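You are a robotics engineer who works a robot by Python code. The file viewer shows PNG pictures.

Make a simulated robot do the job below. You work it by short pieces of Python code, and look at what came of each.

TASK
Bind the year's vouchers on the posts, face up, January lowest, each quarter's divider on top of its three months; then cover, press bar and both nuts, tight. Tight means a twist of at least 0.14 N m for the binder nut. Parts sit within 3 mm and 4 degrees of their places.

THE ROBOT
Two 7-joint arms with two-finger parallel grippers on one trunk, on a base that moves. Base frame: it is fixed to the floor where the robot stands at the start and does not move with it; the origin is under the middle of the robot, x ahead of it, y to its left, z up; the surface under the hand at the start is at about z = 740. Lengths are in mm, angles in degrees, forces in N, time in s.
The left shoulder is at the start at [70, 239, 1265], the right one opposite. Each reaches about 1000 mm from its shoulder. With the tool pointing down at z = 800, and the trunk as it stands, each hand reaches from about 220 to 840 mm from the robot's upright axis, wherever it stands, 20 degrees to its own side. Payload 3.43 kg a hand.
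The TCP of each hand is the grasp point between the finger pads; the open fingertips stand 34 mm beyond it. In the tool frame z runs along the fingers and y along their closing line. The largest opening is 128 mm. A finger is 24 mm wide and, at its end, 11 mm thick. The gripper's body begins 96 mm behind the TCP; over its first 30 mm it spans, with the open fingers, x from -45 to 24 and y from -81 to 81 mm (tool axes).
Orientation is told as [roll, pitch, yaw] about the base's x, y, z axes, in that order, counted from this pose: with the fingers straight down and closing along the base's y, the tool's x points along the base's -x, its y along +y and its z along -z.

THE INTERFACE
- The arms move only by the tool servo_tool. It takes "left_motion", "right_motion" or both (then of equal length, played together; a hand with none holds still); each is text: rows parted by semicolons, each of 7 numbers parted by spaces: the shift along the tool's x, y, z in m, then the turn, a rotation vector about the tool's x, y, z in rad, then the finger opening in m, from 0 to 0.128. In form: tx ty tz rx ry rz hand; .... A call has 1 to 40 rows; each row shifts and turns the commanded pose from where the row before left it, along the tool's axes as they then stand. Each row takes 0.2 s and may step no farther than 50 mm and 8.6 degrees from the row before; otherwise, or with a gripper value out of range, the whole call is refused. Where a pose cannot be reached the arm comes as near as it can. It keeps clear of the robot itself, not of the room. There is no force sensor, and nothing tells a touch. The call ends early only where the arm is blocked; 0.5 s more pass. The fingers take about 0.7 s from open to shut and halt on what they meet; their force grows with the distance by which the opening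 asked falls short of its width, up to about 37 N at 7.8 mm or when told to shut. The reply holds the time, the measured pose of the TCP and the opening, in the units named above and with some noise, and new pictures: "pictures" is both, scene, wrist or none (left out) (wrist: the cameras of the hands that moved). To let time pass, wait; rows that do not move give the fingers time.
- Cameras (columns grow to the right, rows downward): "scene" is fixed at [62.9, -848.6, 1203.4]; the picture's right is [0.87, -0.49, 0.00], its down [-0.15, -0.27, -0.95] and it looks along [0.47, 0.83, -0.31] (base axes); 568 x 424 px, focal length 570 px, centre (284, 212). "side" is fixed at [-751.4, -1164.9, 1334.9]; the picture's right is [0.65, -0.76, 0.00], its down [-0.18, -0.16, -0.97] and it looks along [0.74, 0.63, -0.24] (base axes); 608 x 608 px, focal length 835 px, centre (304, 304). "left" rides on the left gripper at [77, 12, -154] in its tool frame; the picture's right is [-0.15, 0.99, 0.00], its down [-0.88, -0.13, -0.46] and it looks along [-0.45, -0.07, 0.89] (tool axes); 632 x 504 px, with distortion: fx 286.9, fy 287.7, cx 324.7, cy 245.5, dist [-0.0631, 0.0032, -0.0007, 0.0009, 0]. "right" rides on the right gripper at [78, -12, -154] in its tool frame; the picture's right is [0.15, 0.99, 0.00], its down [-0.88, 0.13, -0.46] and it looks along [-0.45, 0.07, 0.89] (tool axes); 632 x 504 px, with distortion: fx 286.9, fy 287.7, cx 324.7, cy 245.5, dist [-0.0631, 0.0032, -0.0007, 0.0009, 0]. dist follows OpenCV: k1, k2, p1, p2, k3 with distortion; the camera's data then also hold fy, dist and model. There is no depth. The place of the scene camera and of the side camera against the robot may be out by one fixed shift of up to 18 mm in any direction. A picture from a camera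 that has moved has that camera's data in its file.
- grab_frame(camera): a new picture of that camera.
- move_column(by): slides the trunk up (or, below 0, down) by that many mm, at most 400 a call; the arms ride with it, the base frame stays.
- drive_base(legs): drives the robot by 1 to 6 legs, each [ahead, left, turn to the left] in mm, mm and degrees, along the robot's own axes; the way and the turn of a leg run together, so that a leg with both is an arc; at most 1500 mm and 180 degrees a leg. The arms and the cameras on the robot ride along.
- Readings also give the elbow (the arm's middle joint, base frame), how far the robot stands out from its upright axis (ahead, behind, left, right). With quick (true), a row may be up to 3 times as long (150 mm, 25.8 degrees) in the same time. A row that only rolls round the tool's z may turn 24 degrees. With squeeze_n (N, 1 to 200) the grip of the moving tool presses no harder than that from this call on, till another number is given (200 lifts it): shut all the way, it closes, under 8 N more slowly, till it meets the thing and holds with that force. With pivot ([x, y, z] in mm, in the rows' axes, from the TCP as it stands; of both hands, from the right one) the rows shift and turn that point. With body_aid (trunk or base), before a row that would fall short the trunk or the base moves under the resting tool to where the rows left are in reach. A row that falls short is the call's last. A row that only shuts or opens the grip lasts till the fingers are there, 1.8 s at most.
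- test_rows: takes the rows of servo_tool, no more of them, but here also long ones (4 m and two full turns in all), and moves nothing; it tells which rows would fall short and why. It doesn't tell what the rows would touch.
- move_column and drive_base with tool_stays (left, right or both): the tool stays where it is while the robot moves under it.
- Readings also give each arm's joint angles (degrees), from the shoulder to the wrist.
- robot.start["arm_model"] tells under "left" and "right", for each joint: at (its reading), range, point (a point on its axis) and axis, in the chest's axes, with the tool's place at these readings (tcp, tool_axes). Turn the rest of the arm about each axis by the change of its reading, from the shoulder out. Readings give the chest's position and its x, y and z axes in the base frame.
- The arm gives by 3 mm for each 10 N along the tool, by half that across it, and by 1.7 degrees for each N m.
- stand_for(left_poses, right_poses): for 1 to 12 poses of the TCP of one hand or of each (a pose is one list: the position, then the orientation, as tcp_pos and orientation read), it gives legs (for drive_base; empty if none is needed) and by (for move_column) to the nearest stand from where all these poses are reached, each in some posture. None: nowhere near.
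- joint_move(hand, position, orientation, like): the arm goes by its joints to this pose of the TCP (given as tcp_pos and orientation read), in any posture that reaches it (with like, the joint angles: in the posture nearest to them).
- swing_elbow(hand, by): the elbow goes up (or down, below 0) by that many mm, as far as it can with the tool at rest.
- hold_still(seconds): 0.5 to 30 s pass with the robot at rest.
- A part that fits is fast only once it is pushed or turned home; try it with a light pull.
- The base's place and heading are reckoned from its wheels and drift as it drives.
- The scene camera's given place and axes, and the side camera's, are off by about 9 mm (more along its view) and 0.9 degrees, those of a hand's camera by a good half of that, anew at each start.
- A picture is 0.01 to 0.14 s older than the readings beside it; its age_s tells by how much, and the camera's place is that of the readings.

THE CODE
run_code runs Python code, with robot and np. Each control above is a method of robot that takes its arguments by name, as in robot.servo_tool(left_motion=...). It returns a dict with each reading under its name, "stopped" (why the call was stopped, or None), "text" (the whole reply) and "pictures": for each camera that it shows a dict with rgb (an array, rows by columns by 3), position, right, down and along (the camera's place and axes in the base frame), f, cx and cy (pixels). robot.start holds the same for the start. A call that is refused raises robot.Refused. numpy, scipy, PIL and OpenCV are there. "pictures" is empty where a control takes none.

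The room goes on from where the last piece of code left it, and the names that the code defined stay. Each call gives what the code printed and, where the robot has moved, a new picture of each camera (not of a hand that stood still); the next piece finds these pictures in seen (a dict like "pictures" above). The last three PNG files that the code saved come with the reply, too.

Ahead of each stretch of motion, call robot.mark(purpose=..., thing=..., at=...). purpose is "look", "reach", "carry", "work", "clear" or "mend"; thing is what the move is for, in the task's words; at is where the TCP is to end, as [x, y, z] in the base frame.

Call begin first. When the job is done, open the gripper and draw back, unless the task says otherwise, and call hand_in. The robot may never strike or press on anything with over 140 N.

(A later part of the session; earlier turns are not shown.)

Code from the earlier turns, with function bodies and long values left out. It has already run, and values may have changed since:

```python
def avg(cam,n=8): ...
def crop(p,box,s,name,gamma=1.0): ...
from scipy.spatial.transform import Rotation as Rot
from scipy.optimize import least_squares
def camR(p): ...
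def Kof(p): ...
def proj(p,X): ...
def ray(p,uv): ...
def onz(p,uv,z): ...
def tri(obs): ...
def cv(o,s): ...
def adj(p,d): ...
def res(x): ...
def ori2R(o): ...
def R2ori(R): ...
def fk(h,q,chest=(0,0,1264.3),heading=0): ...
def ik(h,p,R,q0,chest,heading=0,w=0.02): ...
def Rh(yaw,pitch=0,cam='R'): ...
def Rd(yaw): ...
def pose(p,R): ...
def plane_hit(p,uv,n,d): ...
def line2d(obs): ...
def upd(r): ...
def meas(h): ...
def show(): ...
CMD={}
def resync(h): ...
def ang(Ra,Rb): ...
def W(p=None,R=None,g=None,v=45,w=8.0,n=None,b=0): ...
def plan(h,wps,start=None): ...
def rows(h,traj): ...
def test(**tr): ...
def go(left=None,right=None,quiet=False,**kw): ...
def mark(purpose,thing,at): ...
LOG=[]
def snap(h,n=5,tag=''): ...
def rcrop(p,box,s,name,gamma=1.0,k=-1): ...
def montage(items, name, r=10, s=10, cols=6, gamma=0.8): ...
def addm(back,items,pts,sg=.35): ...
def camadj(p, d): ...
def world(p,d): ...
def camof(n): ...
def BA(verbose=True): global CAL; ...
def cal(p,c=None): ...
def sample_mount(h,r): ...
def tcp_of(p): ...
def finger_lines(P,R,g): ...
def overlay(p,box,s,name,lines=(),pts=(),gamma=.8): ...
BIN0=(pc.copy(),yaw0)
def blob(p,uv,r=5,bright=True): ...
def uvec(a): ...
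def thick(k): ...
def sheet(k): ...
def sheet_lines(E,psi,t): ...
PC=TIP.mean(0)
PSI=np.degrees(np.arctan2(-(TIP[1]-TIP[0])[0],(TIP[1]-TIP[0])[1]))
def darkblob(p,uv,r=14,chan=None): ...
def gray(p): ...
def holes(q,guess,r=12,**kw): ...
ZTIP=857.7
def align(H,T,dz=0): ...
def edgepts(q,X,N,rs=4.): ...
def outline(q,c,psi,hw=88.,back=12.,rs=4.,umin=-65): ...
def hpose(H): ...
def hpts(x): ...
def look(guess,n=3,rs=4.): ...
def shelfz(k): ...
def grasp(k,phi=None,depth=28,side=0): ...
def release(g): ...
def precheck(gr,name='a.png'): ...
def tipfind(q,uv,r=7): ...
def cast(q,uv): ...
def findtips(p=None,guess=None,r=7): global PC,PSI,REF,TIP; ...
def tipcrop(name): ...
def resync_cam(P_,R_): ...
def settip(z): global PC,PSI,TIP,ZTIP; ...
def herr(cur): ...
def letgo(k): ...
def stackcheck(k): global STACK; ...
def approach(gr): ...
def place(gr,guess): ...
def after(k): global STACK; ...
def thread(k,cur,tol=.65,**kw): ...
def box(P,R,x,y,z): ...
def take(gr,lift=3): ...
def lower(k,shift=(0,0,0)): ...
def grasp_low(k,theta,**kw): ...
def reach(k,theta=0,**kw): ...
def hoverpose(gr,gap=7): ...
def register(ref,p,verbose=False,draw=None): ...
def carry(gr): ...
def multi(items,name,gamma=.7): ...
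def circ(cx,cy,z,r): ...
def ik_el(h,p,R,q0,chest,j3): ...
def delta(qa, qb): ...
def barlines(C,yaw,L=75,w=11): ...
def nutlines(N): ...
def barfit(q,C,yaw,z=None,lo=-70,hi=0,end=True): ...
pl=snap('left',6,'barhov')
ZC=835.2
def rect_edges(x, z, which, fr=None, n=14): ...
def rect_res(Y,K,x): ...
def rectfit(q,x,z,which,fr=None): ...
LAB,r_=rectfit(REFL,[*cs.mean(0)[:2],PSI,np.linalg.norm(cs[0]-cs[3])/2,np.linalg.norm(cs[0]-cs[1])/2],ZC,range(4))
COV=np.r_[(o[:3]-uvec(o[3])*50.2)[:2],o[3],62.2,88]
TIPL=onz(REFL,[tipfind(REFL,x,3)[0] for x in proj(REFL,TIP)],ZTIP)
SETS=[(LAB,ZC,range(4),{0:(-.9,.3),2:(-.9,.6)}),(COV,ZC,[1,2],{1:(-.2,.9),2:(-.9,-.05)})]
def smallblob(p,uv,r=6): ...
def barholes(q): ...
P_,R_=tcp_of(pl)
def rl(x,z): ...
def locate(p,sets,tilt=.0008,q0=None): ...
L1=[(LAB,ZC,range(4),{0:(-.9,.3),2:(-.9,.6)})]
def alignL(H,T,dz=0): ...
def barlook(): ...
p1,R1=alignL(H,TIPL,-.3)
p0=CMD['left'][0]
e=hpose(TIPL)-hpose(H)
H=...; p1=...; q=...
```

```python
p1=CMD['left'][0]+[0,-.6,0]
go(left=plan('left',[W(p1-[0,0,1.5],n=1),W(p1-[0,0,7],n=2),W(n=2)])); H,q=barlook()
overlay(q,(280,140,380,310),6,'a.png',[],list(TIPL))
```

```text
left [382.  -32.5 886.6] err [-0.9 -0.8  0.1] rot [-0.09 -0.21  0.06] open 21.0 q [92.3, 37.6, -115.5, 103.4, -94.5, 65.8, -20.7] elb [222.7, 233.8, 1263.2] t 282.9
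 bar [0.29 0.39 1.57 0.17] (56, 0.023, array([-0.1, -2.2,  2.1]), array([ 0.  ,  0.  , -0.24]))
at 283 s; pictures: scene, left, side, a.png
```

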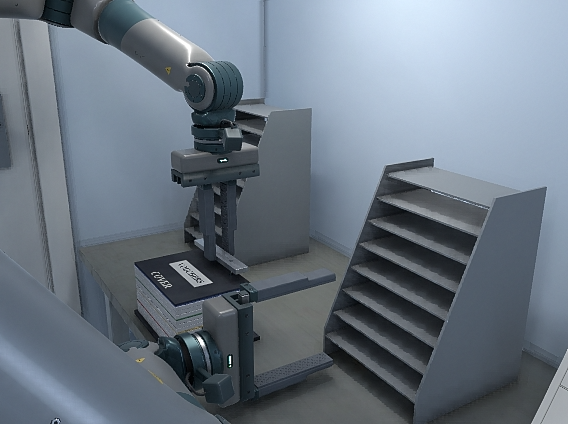

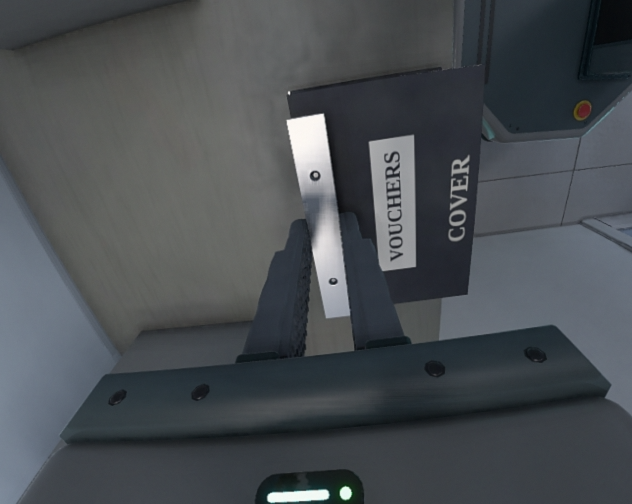

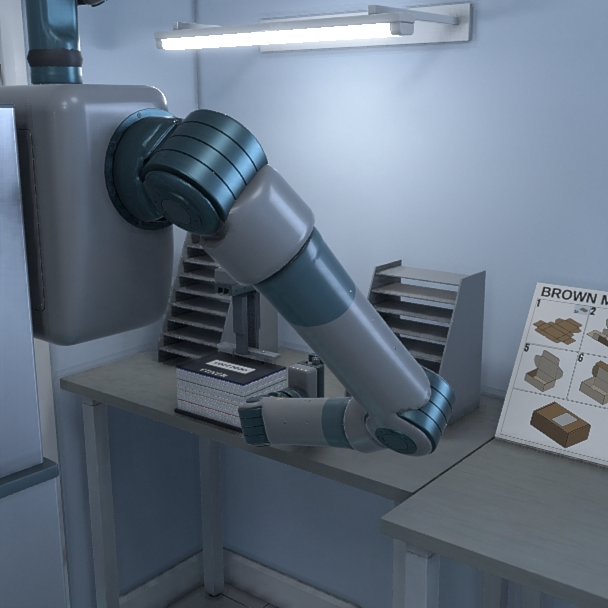

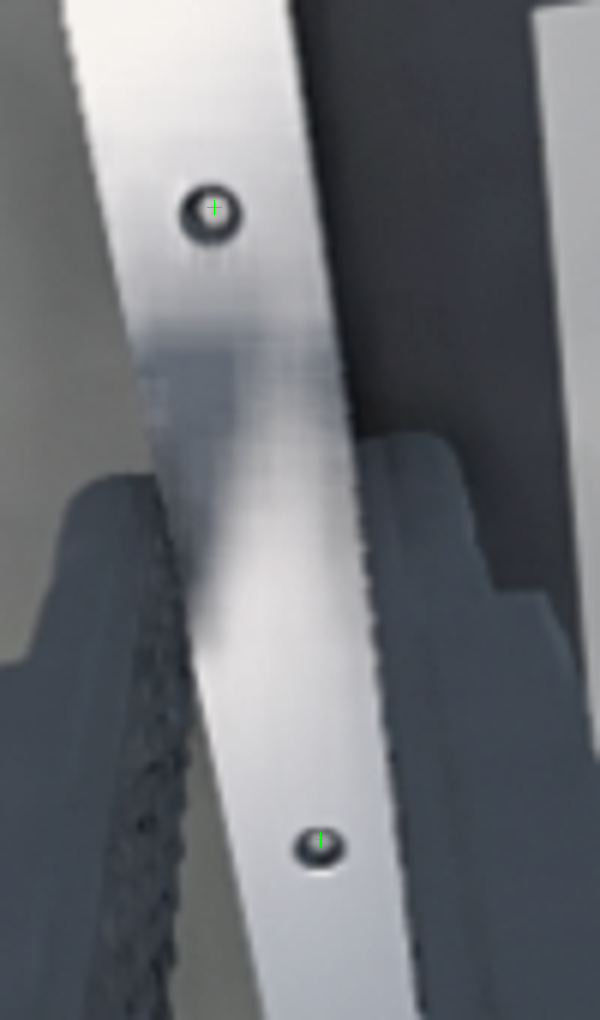

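```python
p1,R1=CMD['left']; dz=H[0,2]-(ZC+6.2)
go(left=plan('left',[W(p1-[0,0,dz-3],n=2),W(p1-[0,0,dz],n=1),W(n=2)])); H,q=barlook(); print('bar top above cover',H[0,2]-ZC)
g0=snap('left',4,'seated')
p1,R1=CMD['left']; yawH=R2ori(R1)[2]; TURN=BIN0[1]-PSI; shift=np.r_[BIN0[0][:2]-PC[:2],0]; print(TURN,shift)
def turnpose(s): return p1+shift*s,Rot.from_euler('z',TURN*s,degrees=True).as_matrix()@R1
mark('carry','binder with the posts',turnpose(1)[0])
go(left=plan('left',[W(*turnpose(.02),n=1),W(*turnpose(.1),n=2),W(n=1)]))
g1=snap('left',4,'l')
d=np.stack([g0['rgb'].mean(2),g1['rgb'].mean(2),g1['rgb'].mean(2)],2).astype(np.uint8); crop(d,(250,40,520,340),3.5,'a.png',.7)
```

```text
left [381.6 -32.  871. ] err [-1.3 -0.3  0.6] rot [ 0.12 -0.29 -0.04] open 21.0 q [91.4, 36.8, -116.9, 102.5, -95.3, 64.2, -20.5] elb [223.2, 232.6, 1258.8] t 284.0
 bar [  0.26   0.13 -13.66   0.18] (56, 0.02, array([ 0.4, -2.4,  1.5]), array([ 0.  , -0.  , -0.23]))
bar top above cover 7.13596004386477
145.39337413280361 [-14.16   2.94   0.  ]
left [381. -32. 870.] err [-0.5 -0.5 -0.4] rot [ 0.05 -0.51 -2.08] open 25.0 q [90.9, 37.3, -116.1, 103.0, -96.0, 64.7, -7.8] elb [224.3, 229.2, 1252.5] t 285.1
at 285 s; pictures: scene, left, side, a.png
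```

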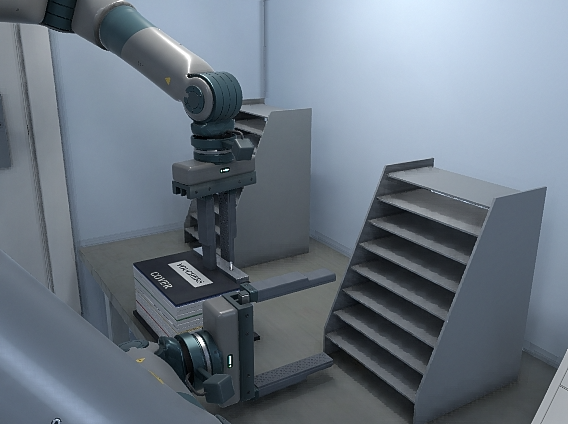

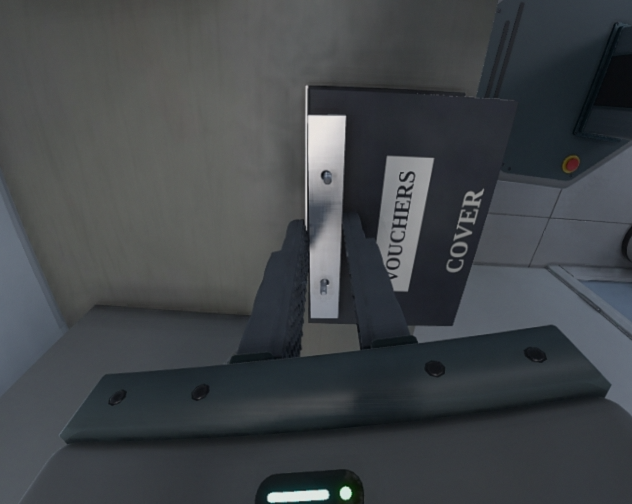

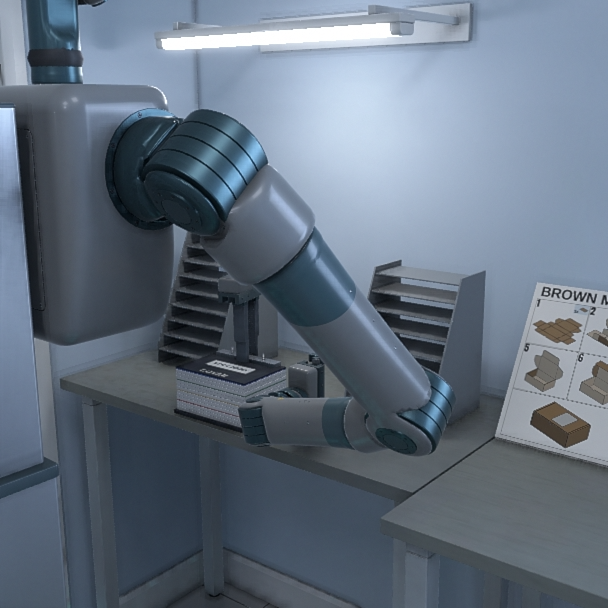

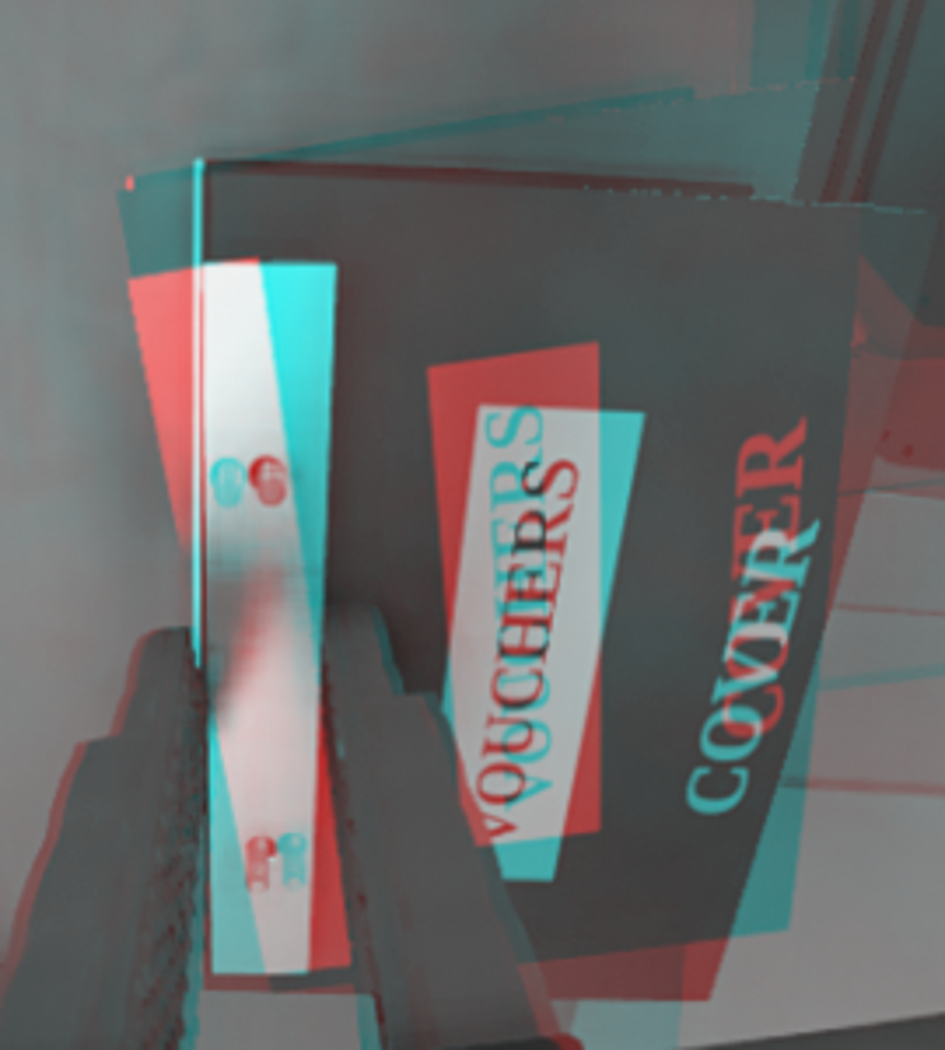

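```python
mark('mend','binder with the posts',(p1[0],p1[1],878))
go(left=plan('left',[W(*turnpose(.01),n=2),W(g=36,n=1),W(p1+[0,0,30],n=1),W(p1+[0,0,34],Rd(PSI+50),g=106,w=8.5),W(p1+[0,0,30],Rd(PSI),w=8.5),W(n=1)]))
pl=snap('left',6,'overposts2'); q=cal(pl); P_,R_=tcp_of(pl); print(P_,R2ori(R_))
overlay(q,(220,110,440,290),5,'a.png',finger_lines(P_,R_,106),list(TIPL))
```

```text
left [380.7 -32.5 900.2] err [-2.2 -0.8 -0.2] rot [-0.4  -0.02  0.11] open 106.0 q [94.3, 37.6, -116.9, 104.0, -92.8, 65.3, -110.9] elb [219.6, 235.3, 1280.5] t 288.7
[381.83 -30.83 900.43] [-0.3  -0.19  3.3 ]
at 289 s; pictures: scene, left, side, a.png
```

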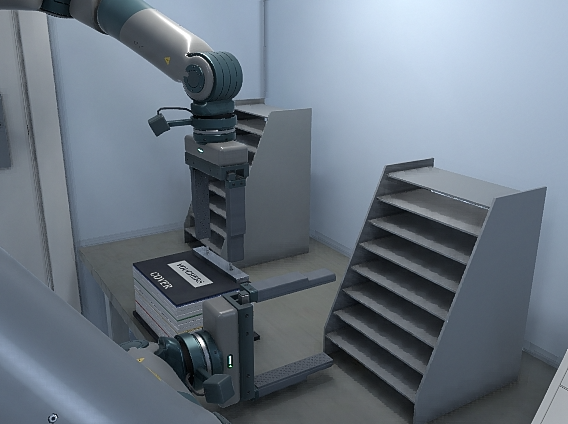

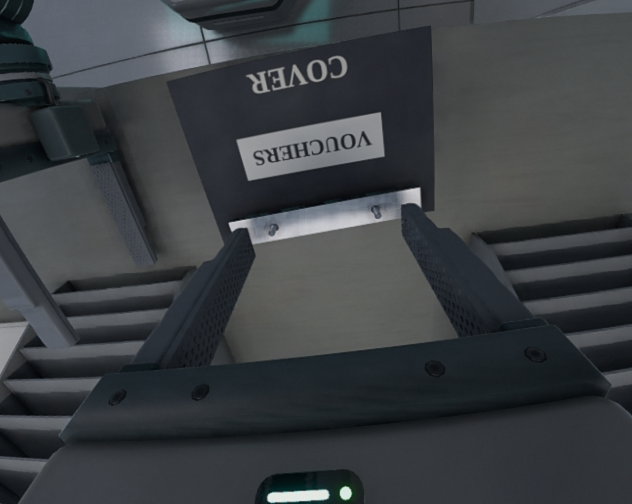

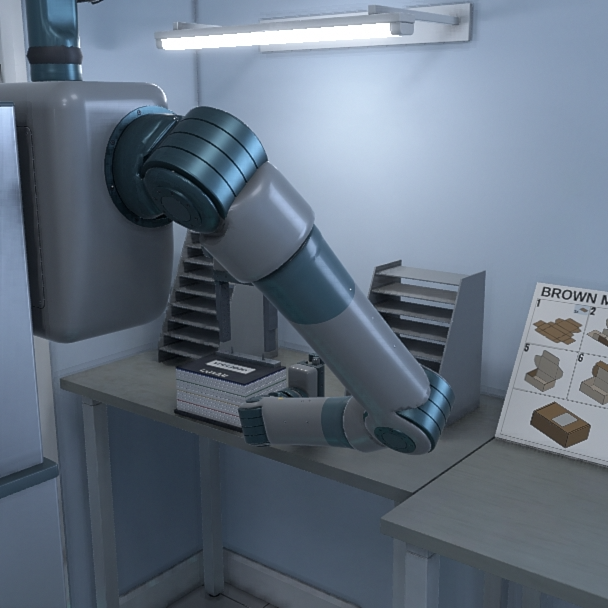

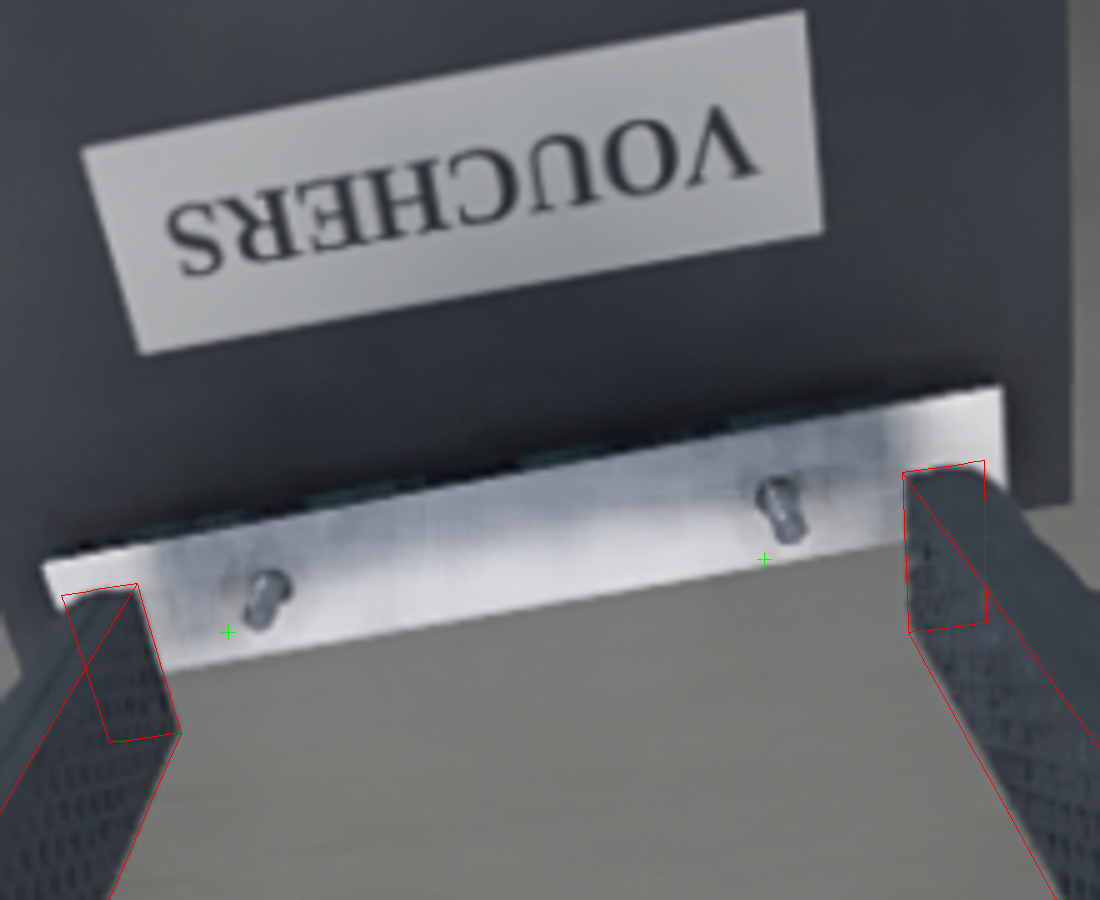

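```python
pl=snap('left',6,'posts2'); ps=avg('scene',6); pd_=avg('side',6)
crop(pl,(0,0,632,504),2,'l.png'); crop(ps,(0,0,568,424),2,'s.png'); crop(pd_,(150,150,608,500),3,'d.png')
show(); print(tcp_of(pl))
```

```text
left [380.7, -32.5, 900.2] [-0.4, 0.0, 3.1] open 106.0 q [94.3, 37.6, -116.9, 104.0, -92.8, 65.3, -110.9] elb [219.6, 235.3, 1280.5]
right [416.3, -254.9, 828.8] [-90.2, -0.2, 92.5] open 117.8 q [39.3, 17.6, -95.6, 92.9, -53.4, -83.2, 15.3] elb [128.8, -581.3, 938.7]
t 288.7 chest [-197.7, -243.8, 1265.6] stopped None
(array([381.83, -30.83, 900.43]), array([[-1.  , -0.06,  0.  ],
       [-0.06,  1.  , -0.01],
       [-0.  , -0.01, -1.  ]]))
at 289 s; pictures: l.png, s.png, d.png
```

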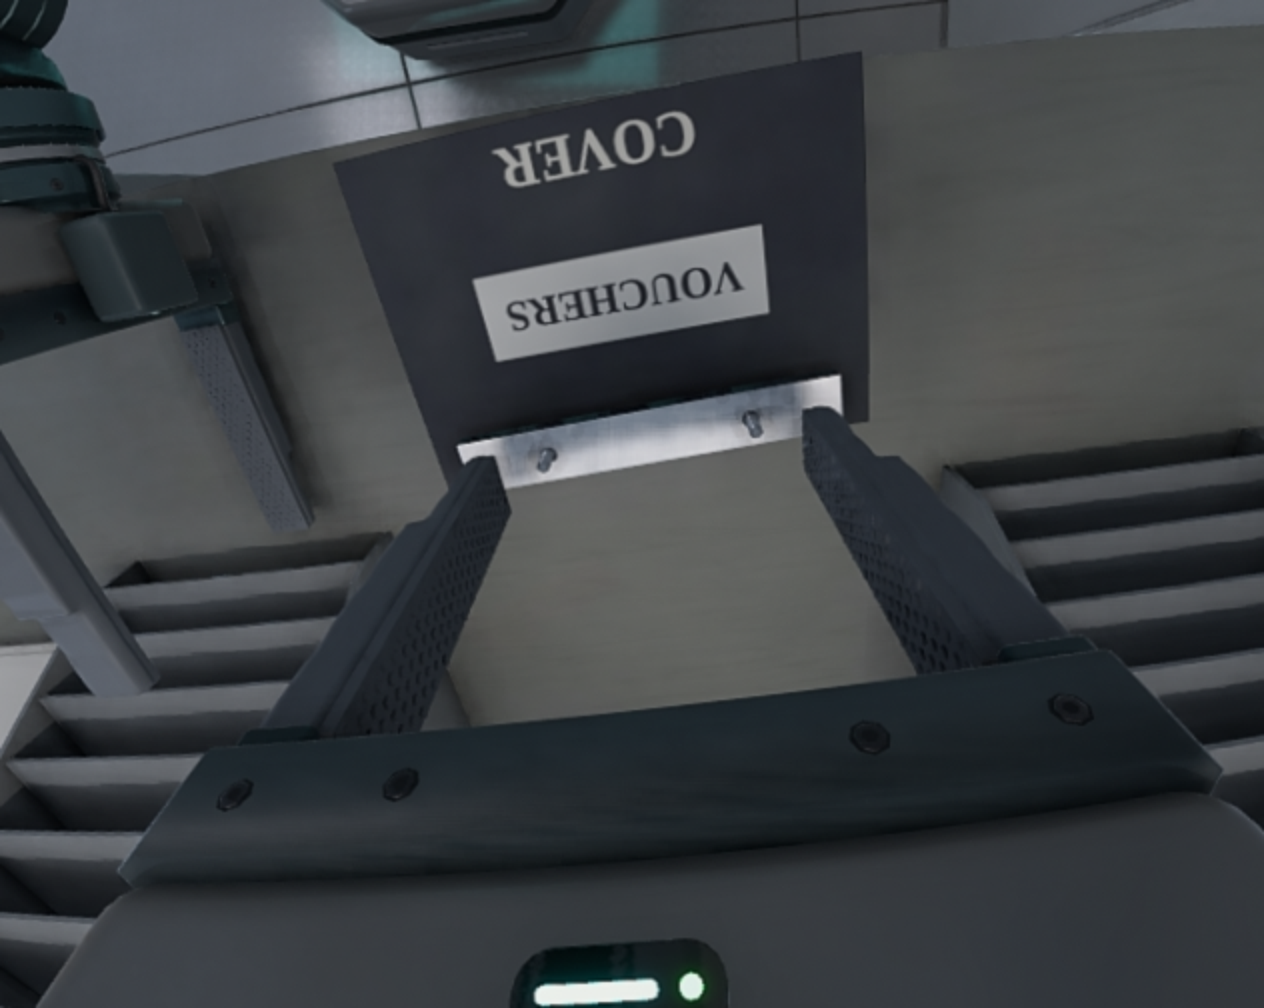

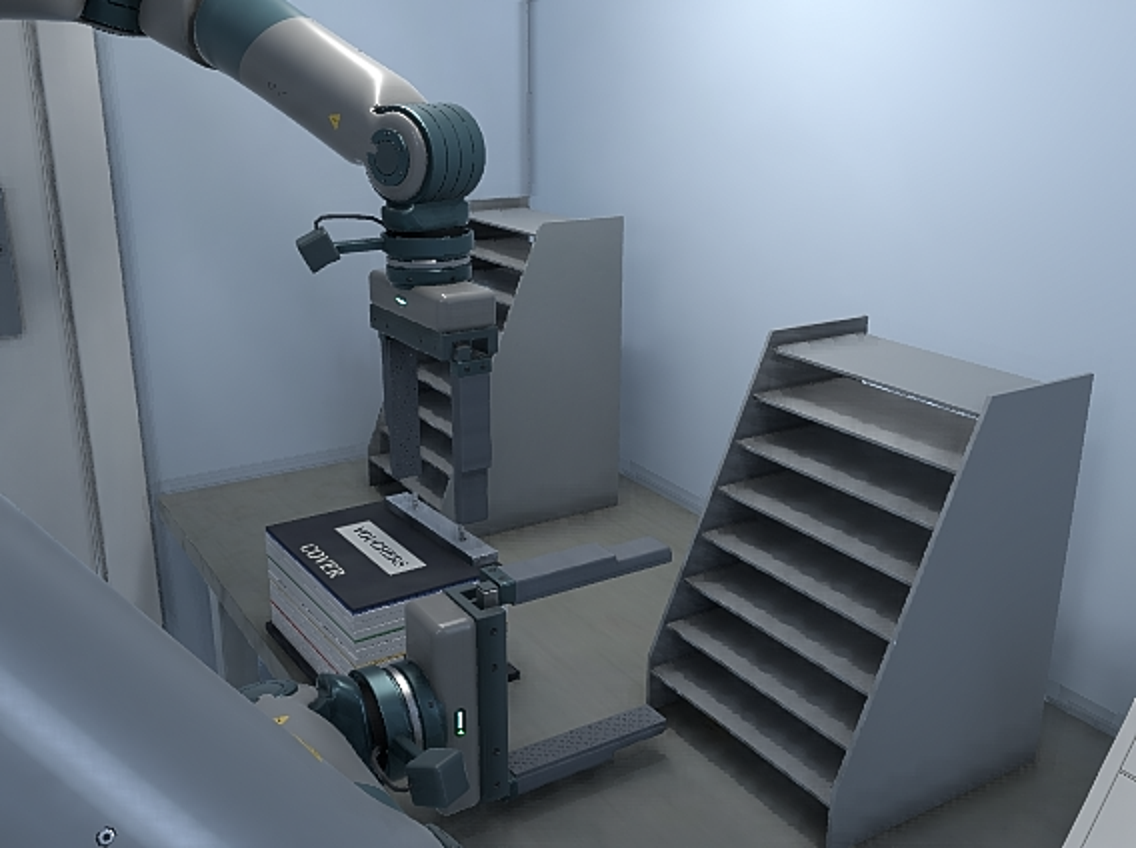

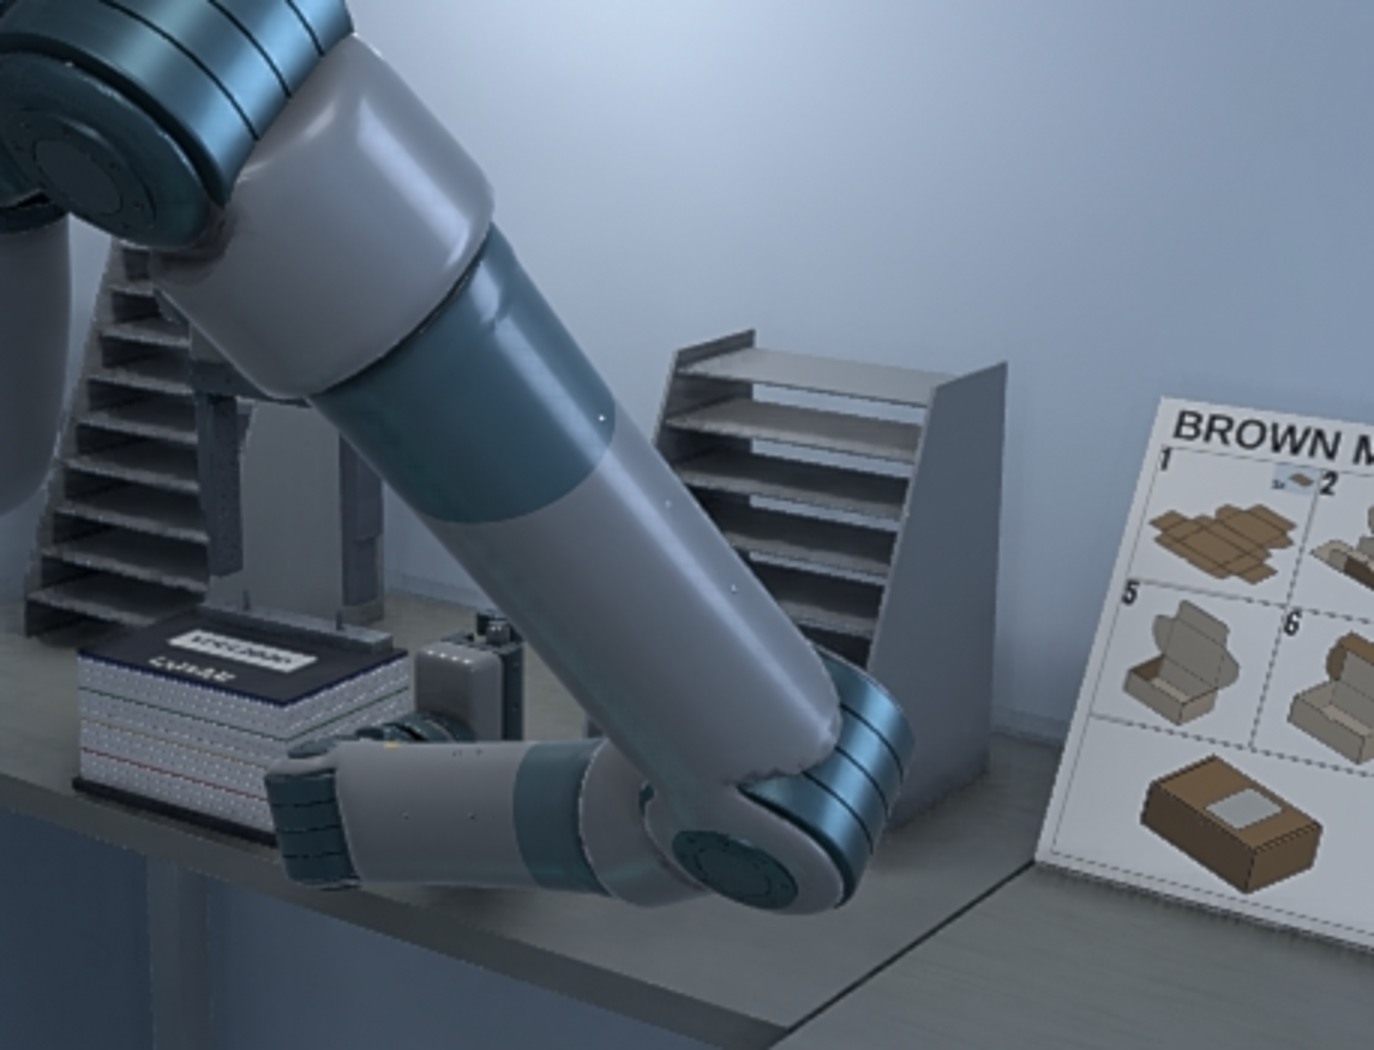

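```python
q_=cal(pl)
P_,R_=tcp_of(pl)
c_=cv((220,110),5)
overlay(q_,(220,170,440,270),6,'l.png',lines=finger_lines(P_,R_,106),pts=[TIPL[0],TIPL[1]])
T_=onz(q_,[c_(258,617),c_(790,530)],856); print(T_, np.linalg.norm(T_[0]-T_[1]), T_.mean(0), np.degrees(np.arctan2(-(T_[1]-T_[0])[0],(T_[1]-T_[0])[1])))
T2=onz(q_,[c_(270,587),c_(777,497)],841.5); print(T2, np.linalg.norm(T2[0]-T2[1]), T2.mean(0))
```

```text
[[384.32 -71.3  856.  ]
 [377.9    7.57 856.  ]] 79.13601576989109 [381.11 -31.86 856.  ] 4.652551169642994
[[385.73 -72.14 841.5 ]
 [378.21   7.9  841.5 ]] 80.39262379139215 [381.97 -32.12 841.5 ]
at 289 s; pictures: l.png
```

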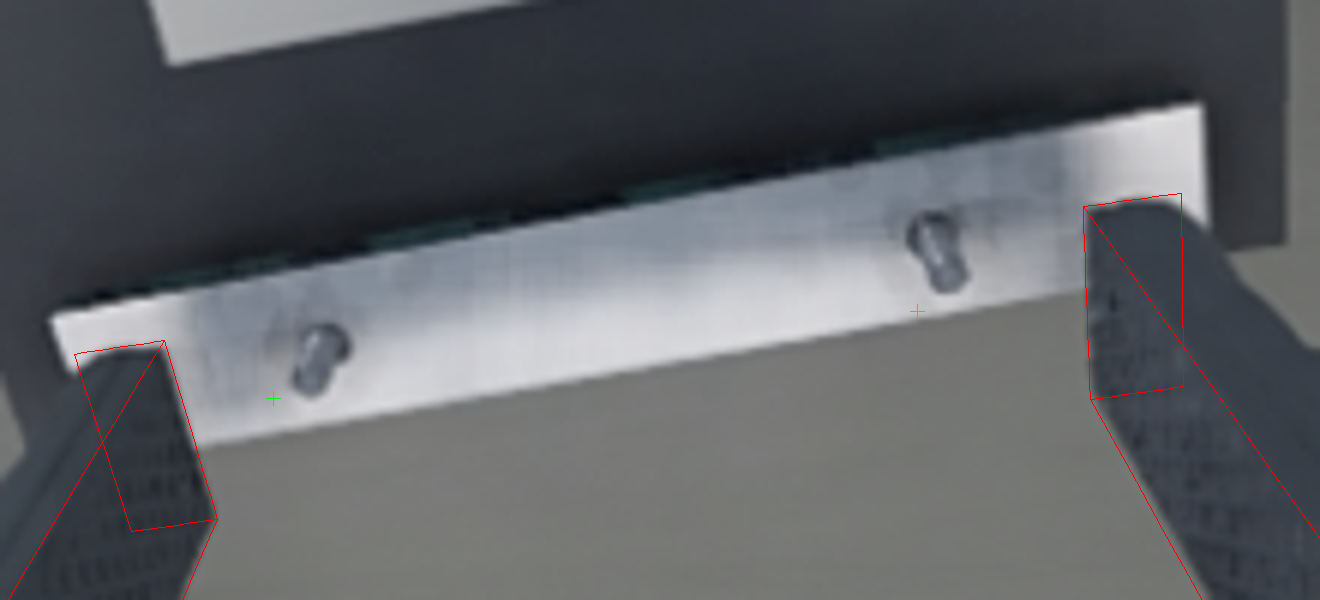

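```python
CMD['left']=tcp_of(pl)
P0=np.array([381.5,-32.0,877.6]); Y0=5.0
mark('reach','binder posts',P0)
t1=plan('left',[W(P0,Rd(Y0),96,n=2)])
go(left=t1,squeeze_n=200)
go(left=plan('left',[W(g=70,n=1)]))
pl=snap('left',4,'postgrip'); print(tcp_of(pl))
crop(pl,(180,100,480,300),4,'l.png')
```

```text
left [381.1 -32.4 877.1] err [-0.4 -0.4 -0.5] rot [ 0.1   0.01 -0.2 ] open 96.3 q [92.2, 36.7, -117.3, 102.7, -94.5, 64.3, -108.9] elb [224.1, 230.9, 1267.6] t 289.5
left [381.1 -32.1 877.1] err [-0.4 -0.1 -0.5] rot [ 0.11 -0.09 -0.2 ] open 84.2 q [92.2, 36.7, -117.3, 102.7, -94.6, 64.3, -108.9] elb [224.1, 230.9, 1267.6] t 290.1
(array([381.33, -33.71, 878.29]), array([[-1.  , -0.08,  0.  ],
       [-0.08,  1.  ,  0.  ],
       [-0.  ,  0.  , -1.  ]]))
at 290 s; pictures: scene, left, side, l.png
```

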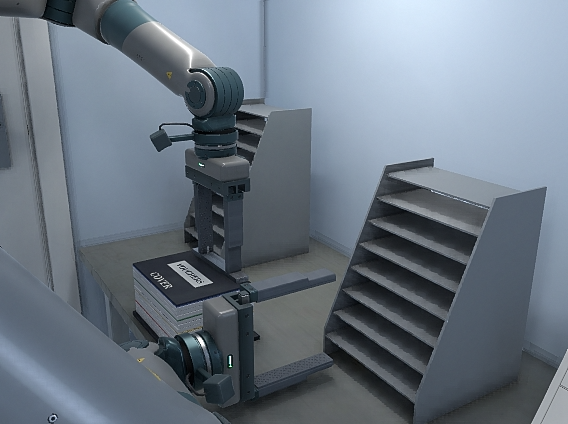

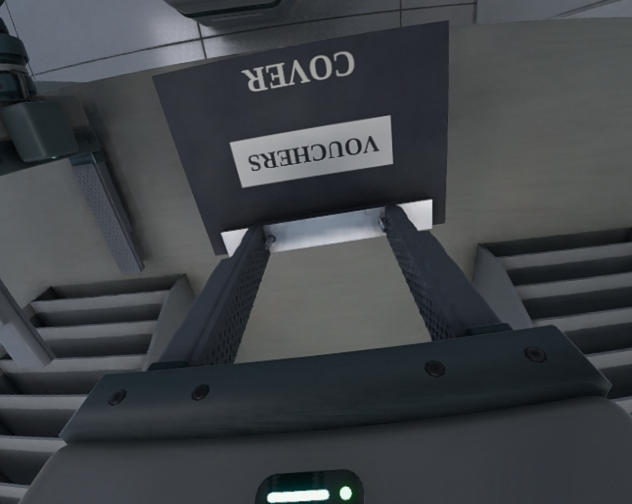

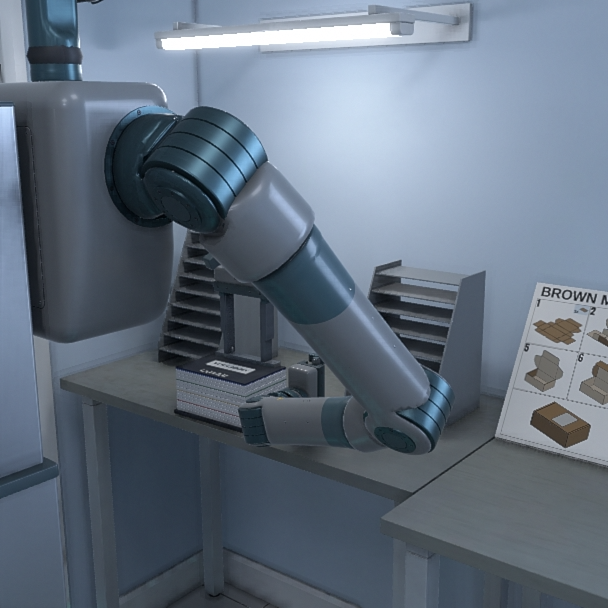

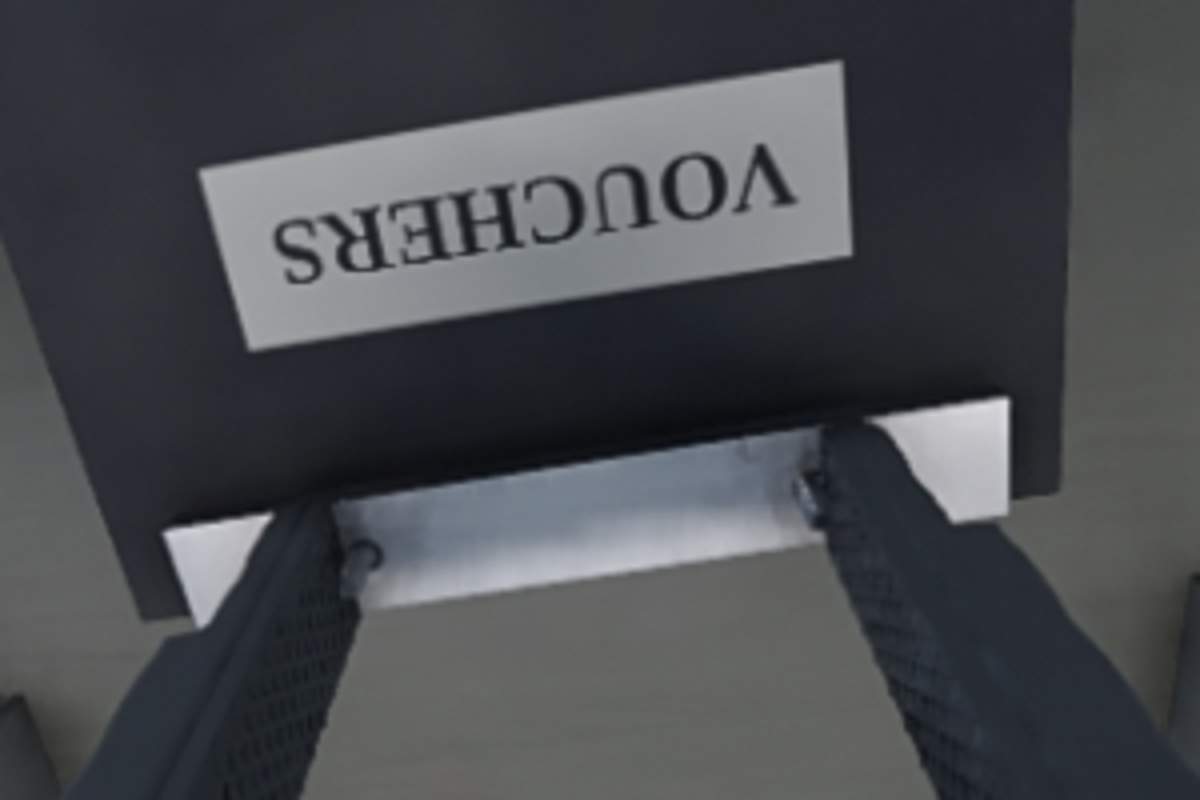

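```python
PE=np.array([370.1-1.5,-33.24+3.5,877.6]); YE=148.4
mark('work','binder (turn back to how it stood)',PE)
def along(y): s=(y-Y0)/(YE-Y0); return P0+(PE-P0)*s
p_before=pl
go(left=plan('left',[W(along(19),Rd(19),n=4)]))
pl=snap('left',4,'turn14'); print(tcp_of(pl))
crop(pl,(180,100,480,300),4,'l.png')
```

```text
left [380.7 -32.2 878.1] err [ 0.5 -0.4  0.5] rot [ 0.29 -0.22 -0.8 ] open 82.2 q [92.0, 36.9, -117.3, 103.0, -95.1, 64.2, -95.0] elb [224.8, 230.0, 1267.4] t 291.5
(array([381.29, -31.79, 878.61]), array([[-0.95, -0.32,  0.01],
       [-0.32,  0.95,  0.01],
       [-0.01,  0.  , -1.  ]]))
at 291 s; pictures: scene, left, side, l.png
```

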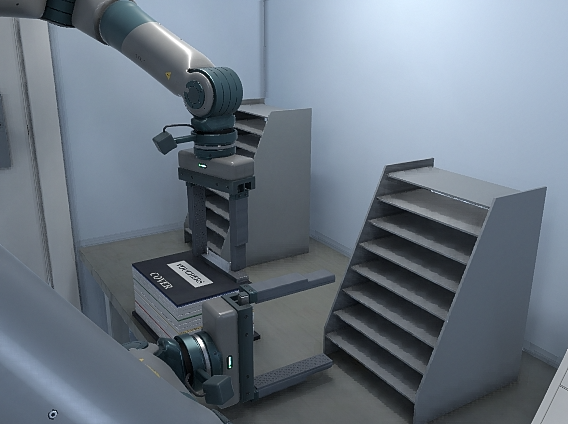

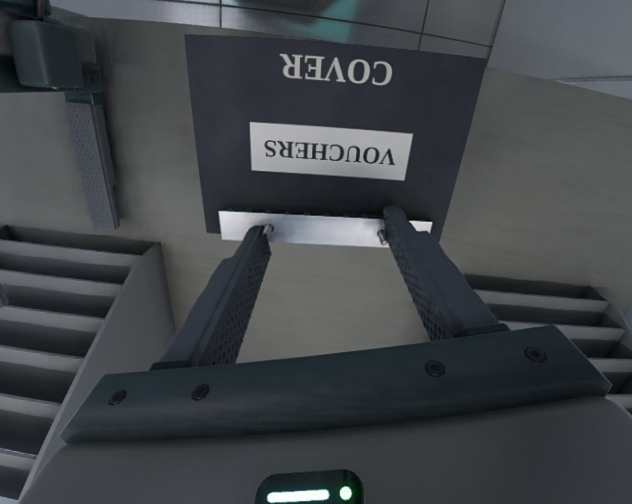

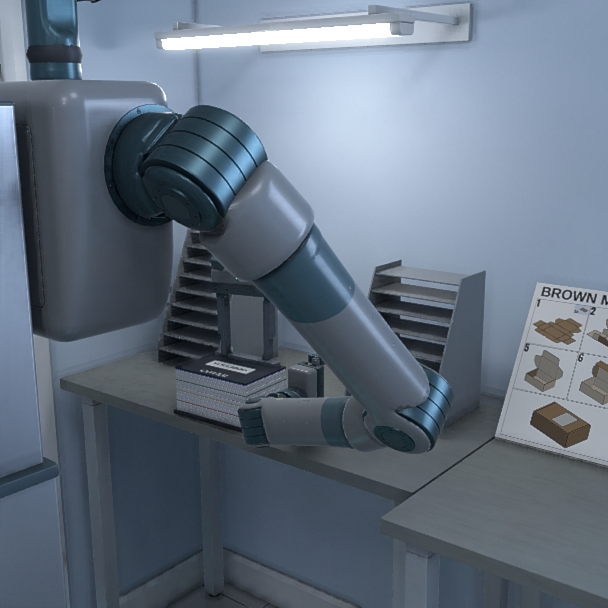

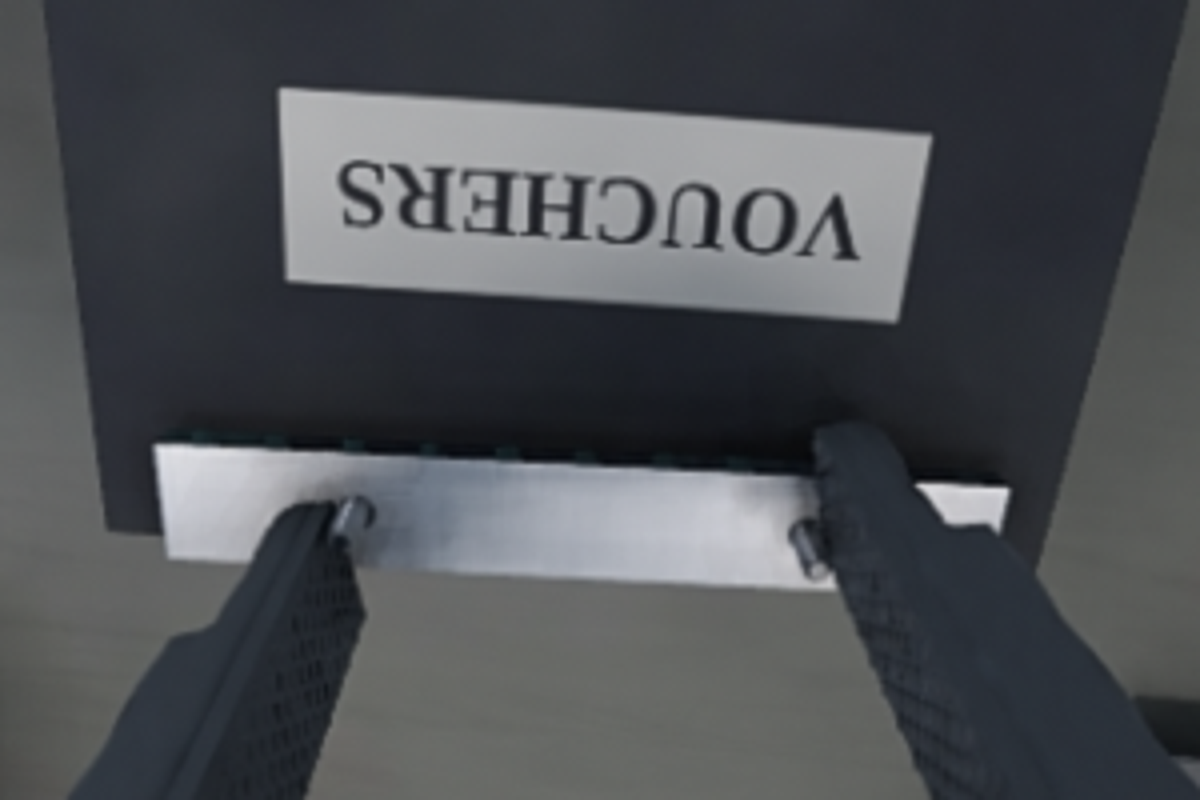

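```python
q_=cal(LOG[-3]); print(LOG[-3]['tag'])
c_=cv((0,0),2)
C_=onz(q_,[c_(335,163),c_(862,51),c_(868,420)],835.2); print(C_, np.linalg.norm(C_[1]-C_[0]), np.linalg.norm(C_[2]-C_[1]))
crop(pl,(150,10,510,270),3.5,'l.png',gamma=.6)
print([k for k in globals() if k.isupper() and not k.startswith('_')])
```

```text
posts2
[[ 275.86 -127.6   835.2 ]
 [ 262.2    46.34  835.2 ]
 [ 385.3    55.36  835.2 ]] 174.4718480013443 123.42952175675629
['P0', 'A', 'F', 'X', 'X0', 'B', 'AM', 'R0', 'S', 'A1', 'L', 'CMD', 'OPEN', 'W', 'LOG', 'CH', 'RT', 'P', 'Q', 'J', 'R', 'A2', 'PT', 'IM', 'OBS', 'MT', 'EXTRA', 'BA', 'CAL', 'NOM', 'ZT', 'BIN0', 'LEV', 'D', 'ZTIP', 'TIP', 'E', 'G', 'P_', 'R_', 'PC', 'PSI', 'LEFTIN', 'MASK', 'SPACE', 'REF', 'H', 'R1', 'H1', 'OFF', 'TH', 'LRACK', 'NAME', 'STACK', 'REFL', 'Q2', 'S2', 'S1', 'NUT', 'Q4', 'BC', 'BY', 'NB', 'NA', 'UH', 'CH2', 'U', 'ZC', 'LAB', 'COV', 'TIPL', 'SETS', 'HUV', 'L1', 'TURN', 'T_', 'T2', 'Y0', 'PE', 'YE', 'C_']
at 291 s; pictures: l.png
```

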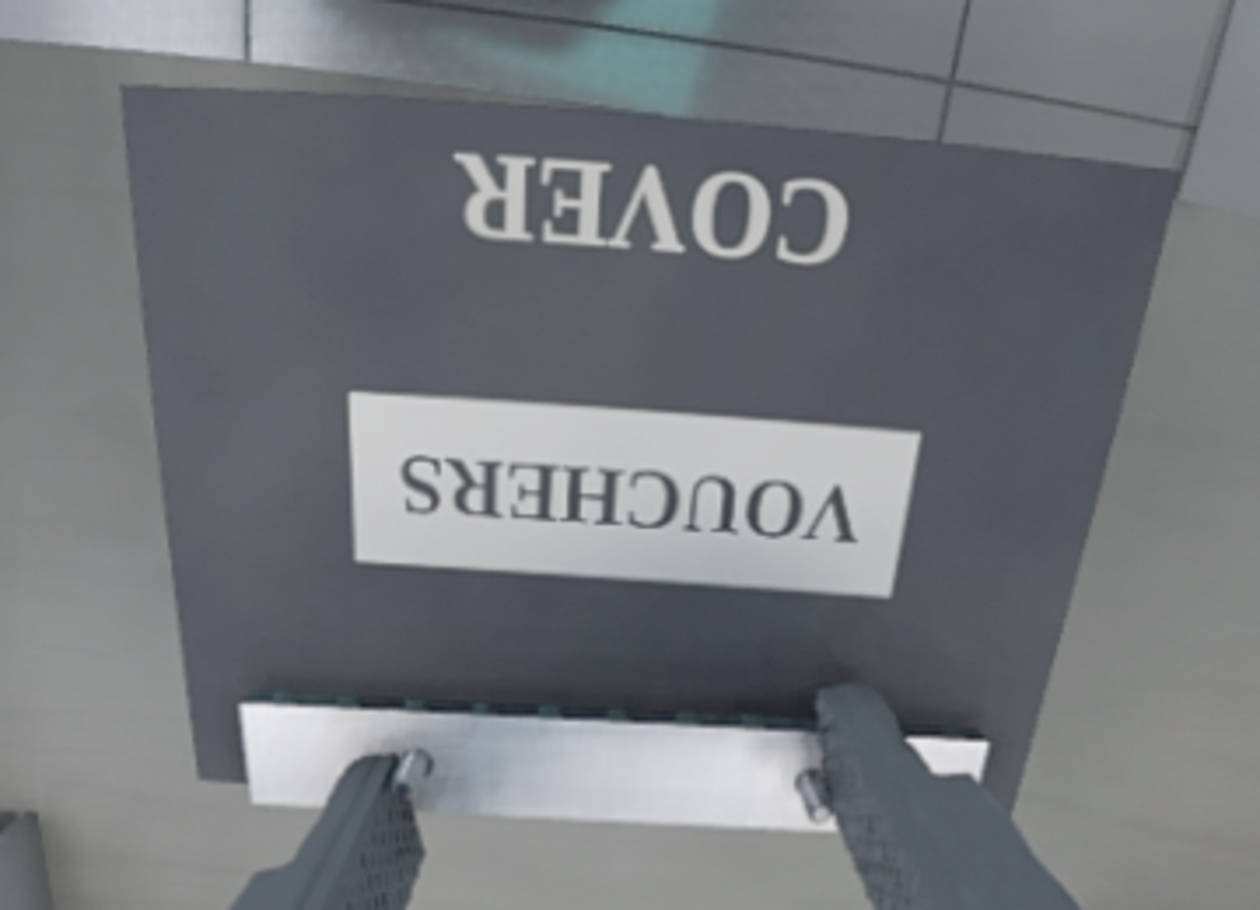

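```python
mark('mend','binder posts (fingers behind the posts)',P0)
t1=plan('left',[W(g=96,n=2),W(P0,Rd(-24),n=5),W(g=63.6,n=2)])
go(left=t1)
pl=snap('left',4,'wrench'); print(tcp_of(pl))
crop(pl,(220,150,440,310),5.5,'l.png',gamma=.7)
```

```text
left [382.1 -33.8 877.7] err [ 0.6 -1.8  0.1] rot [ 0.22  0.01 -0.5 ] open 63.4 q [92.4, 36.2, -118.3, 102.4, -94.5, 63.4, -137.9] elb [228.3, 224.8, 1268.1] t 294.9
(array([381.12, -32.88, 876.68]), array([[-0.91,  0.41,  0.  ],
       [ 0.41,  0.91,  0.  ],
       [-0.  ,  0.01, -1.  ]]))
at 295 s; pictures: scene, left, side, l.png
```

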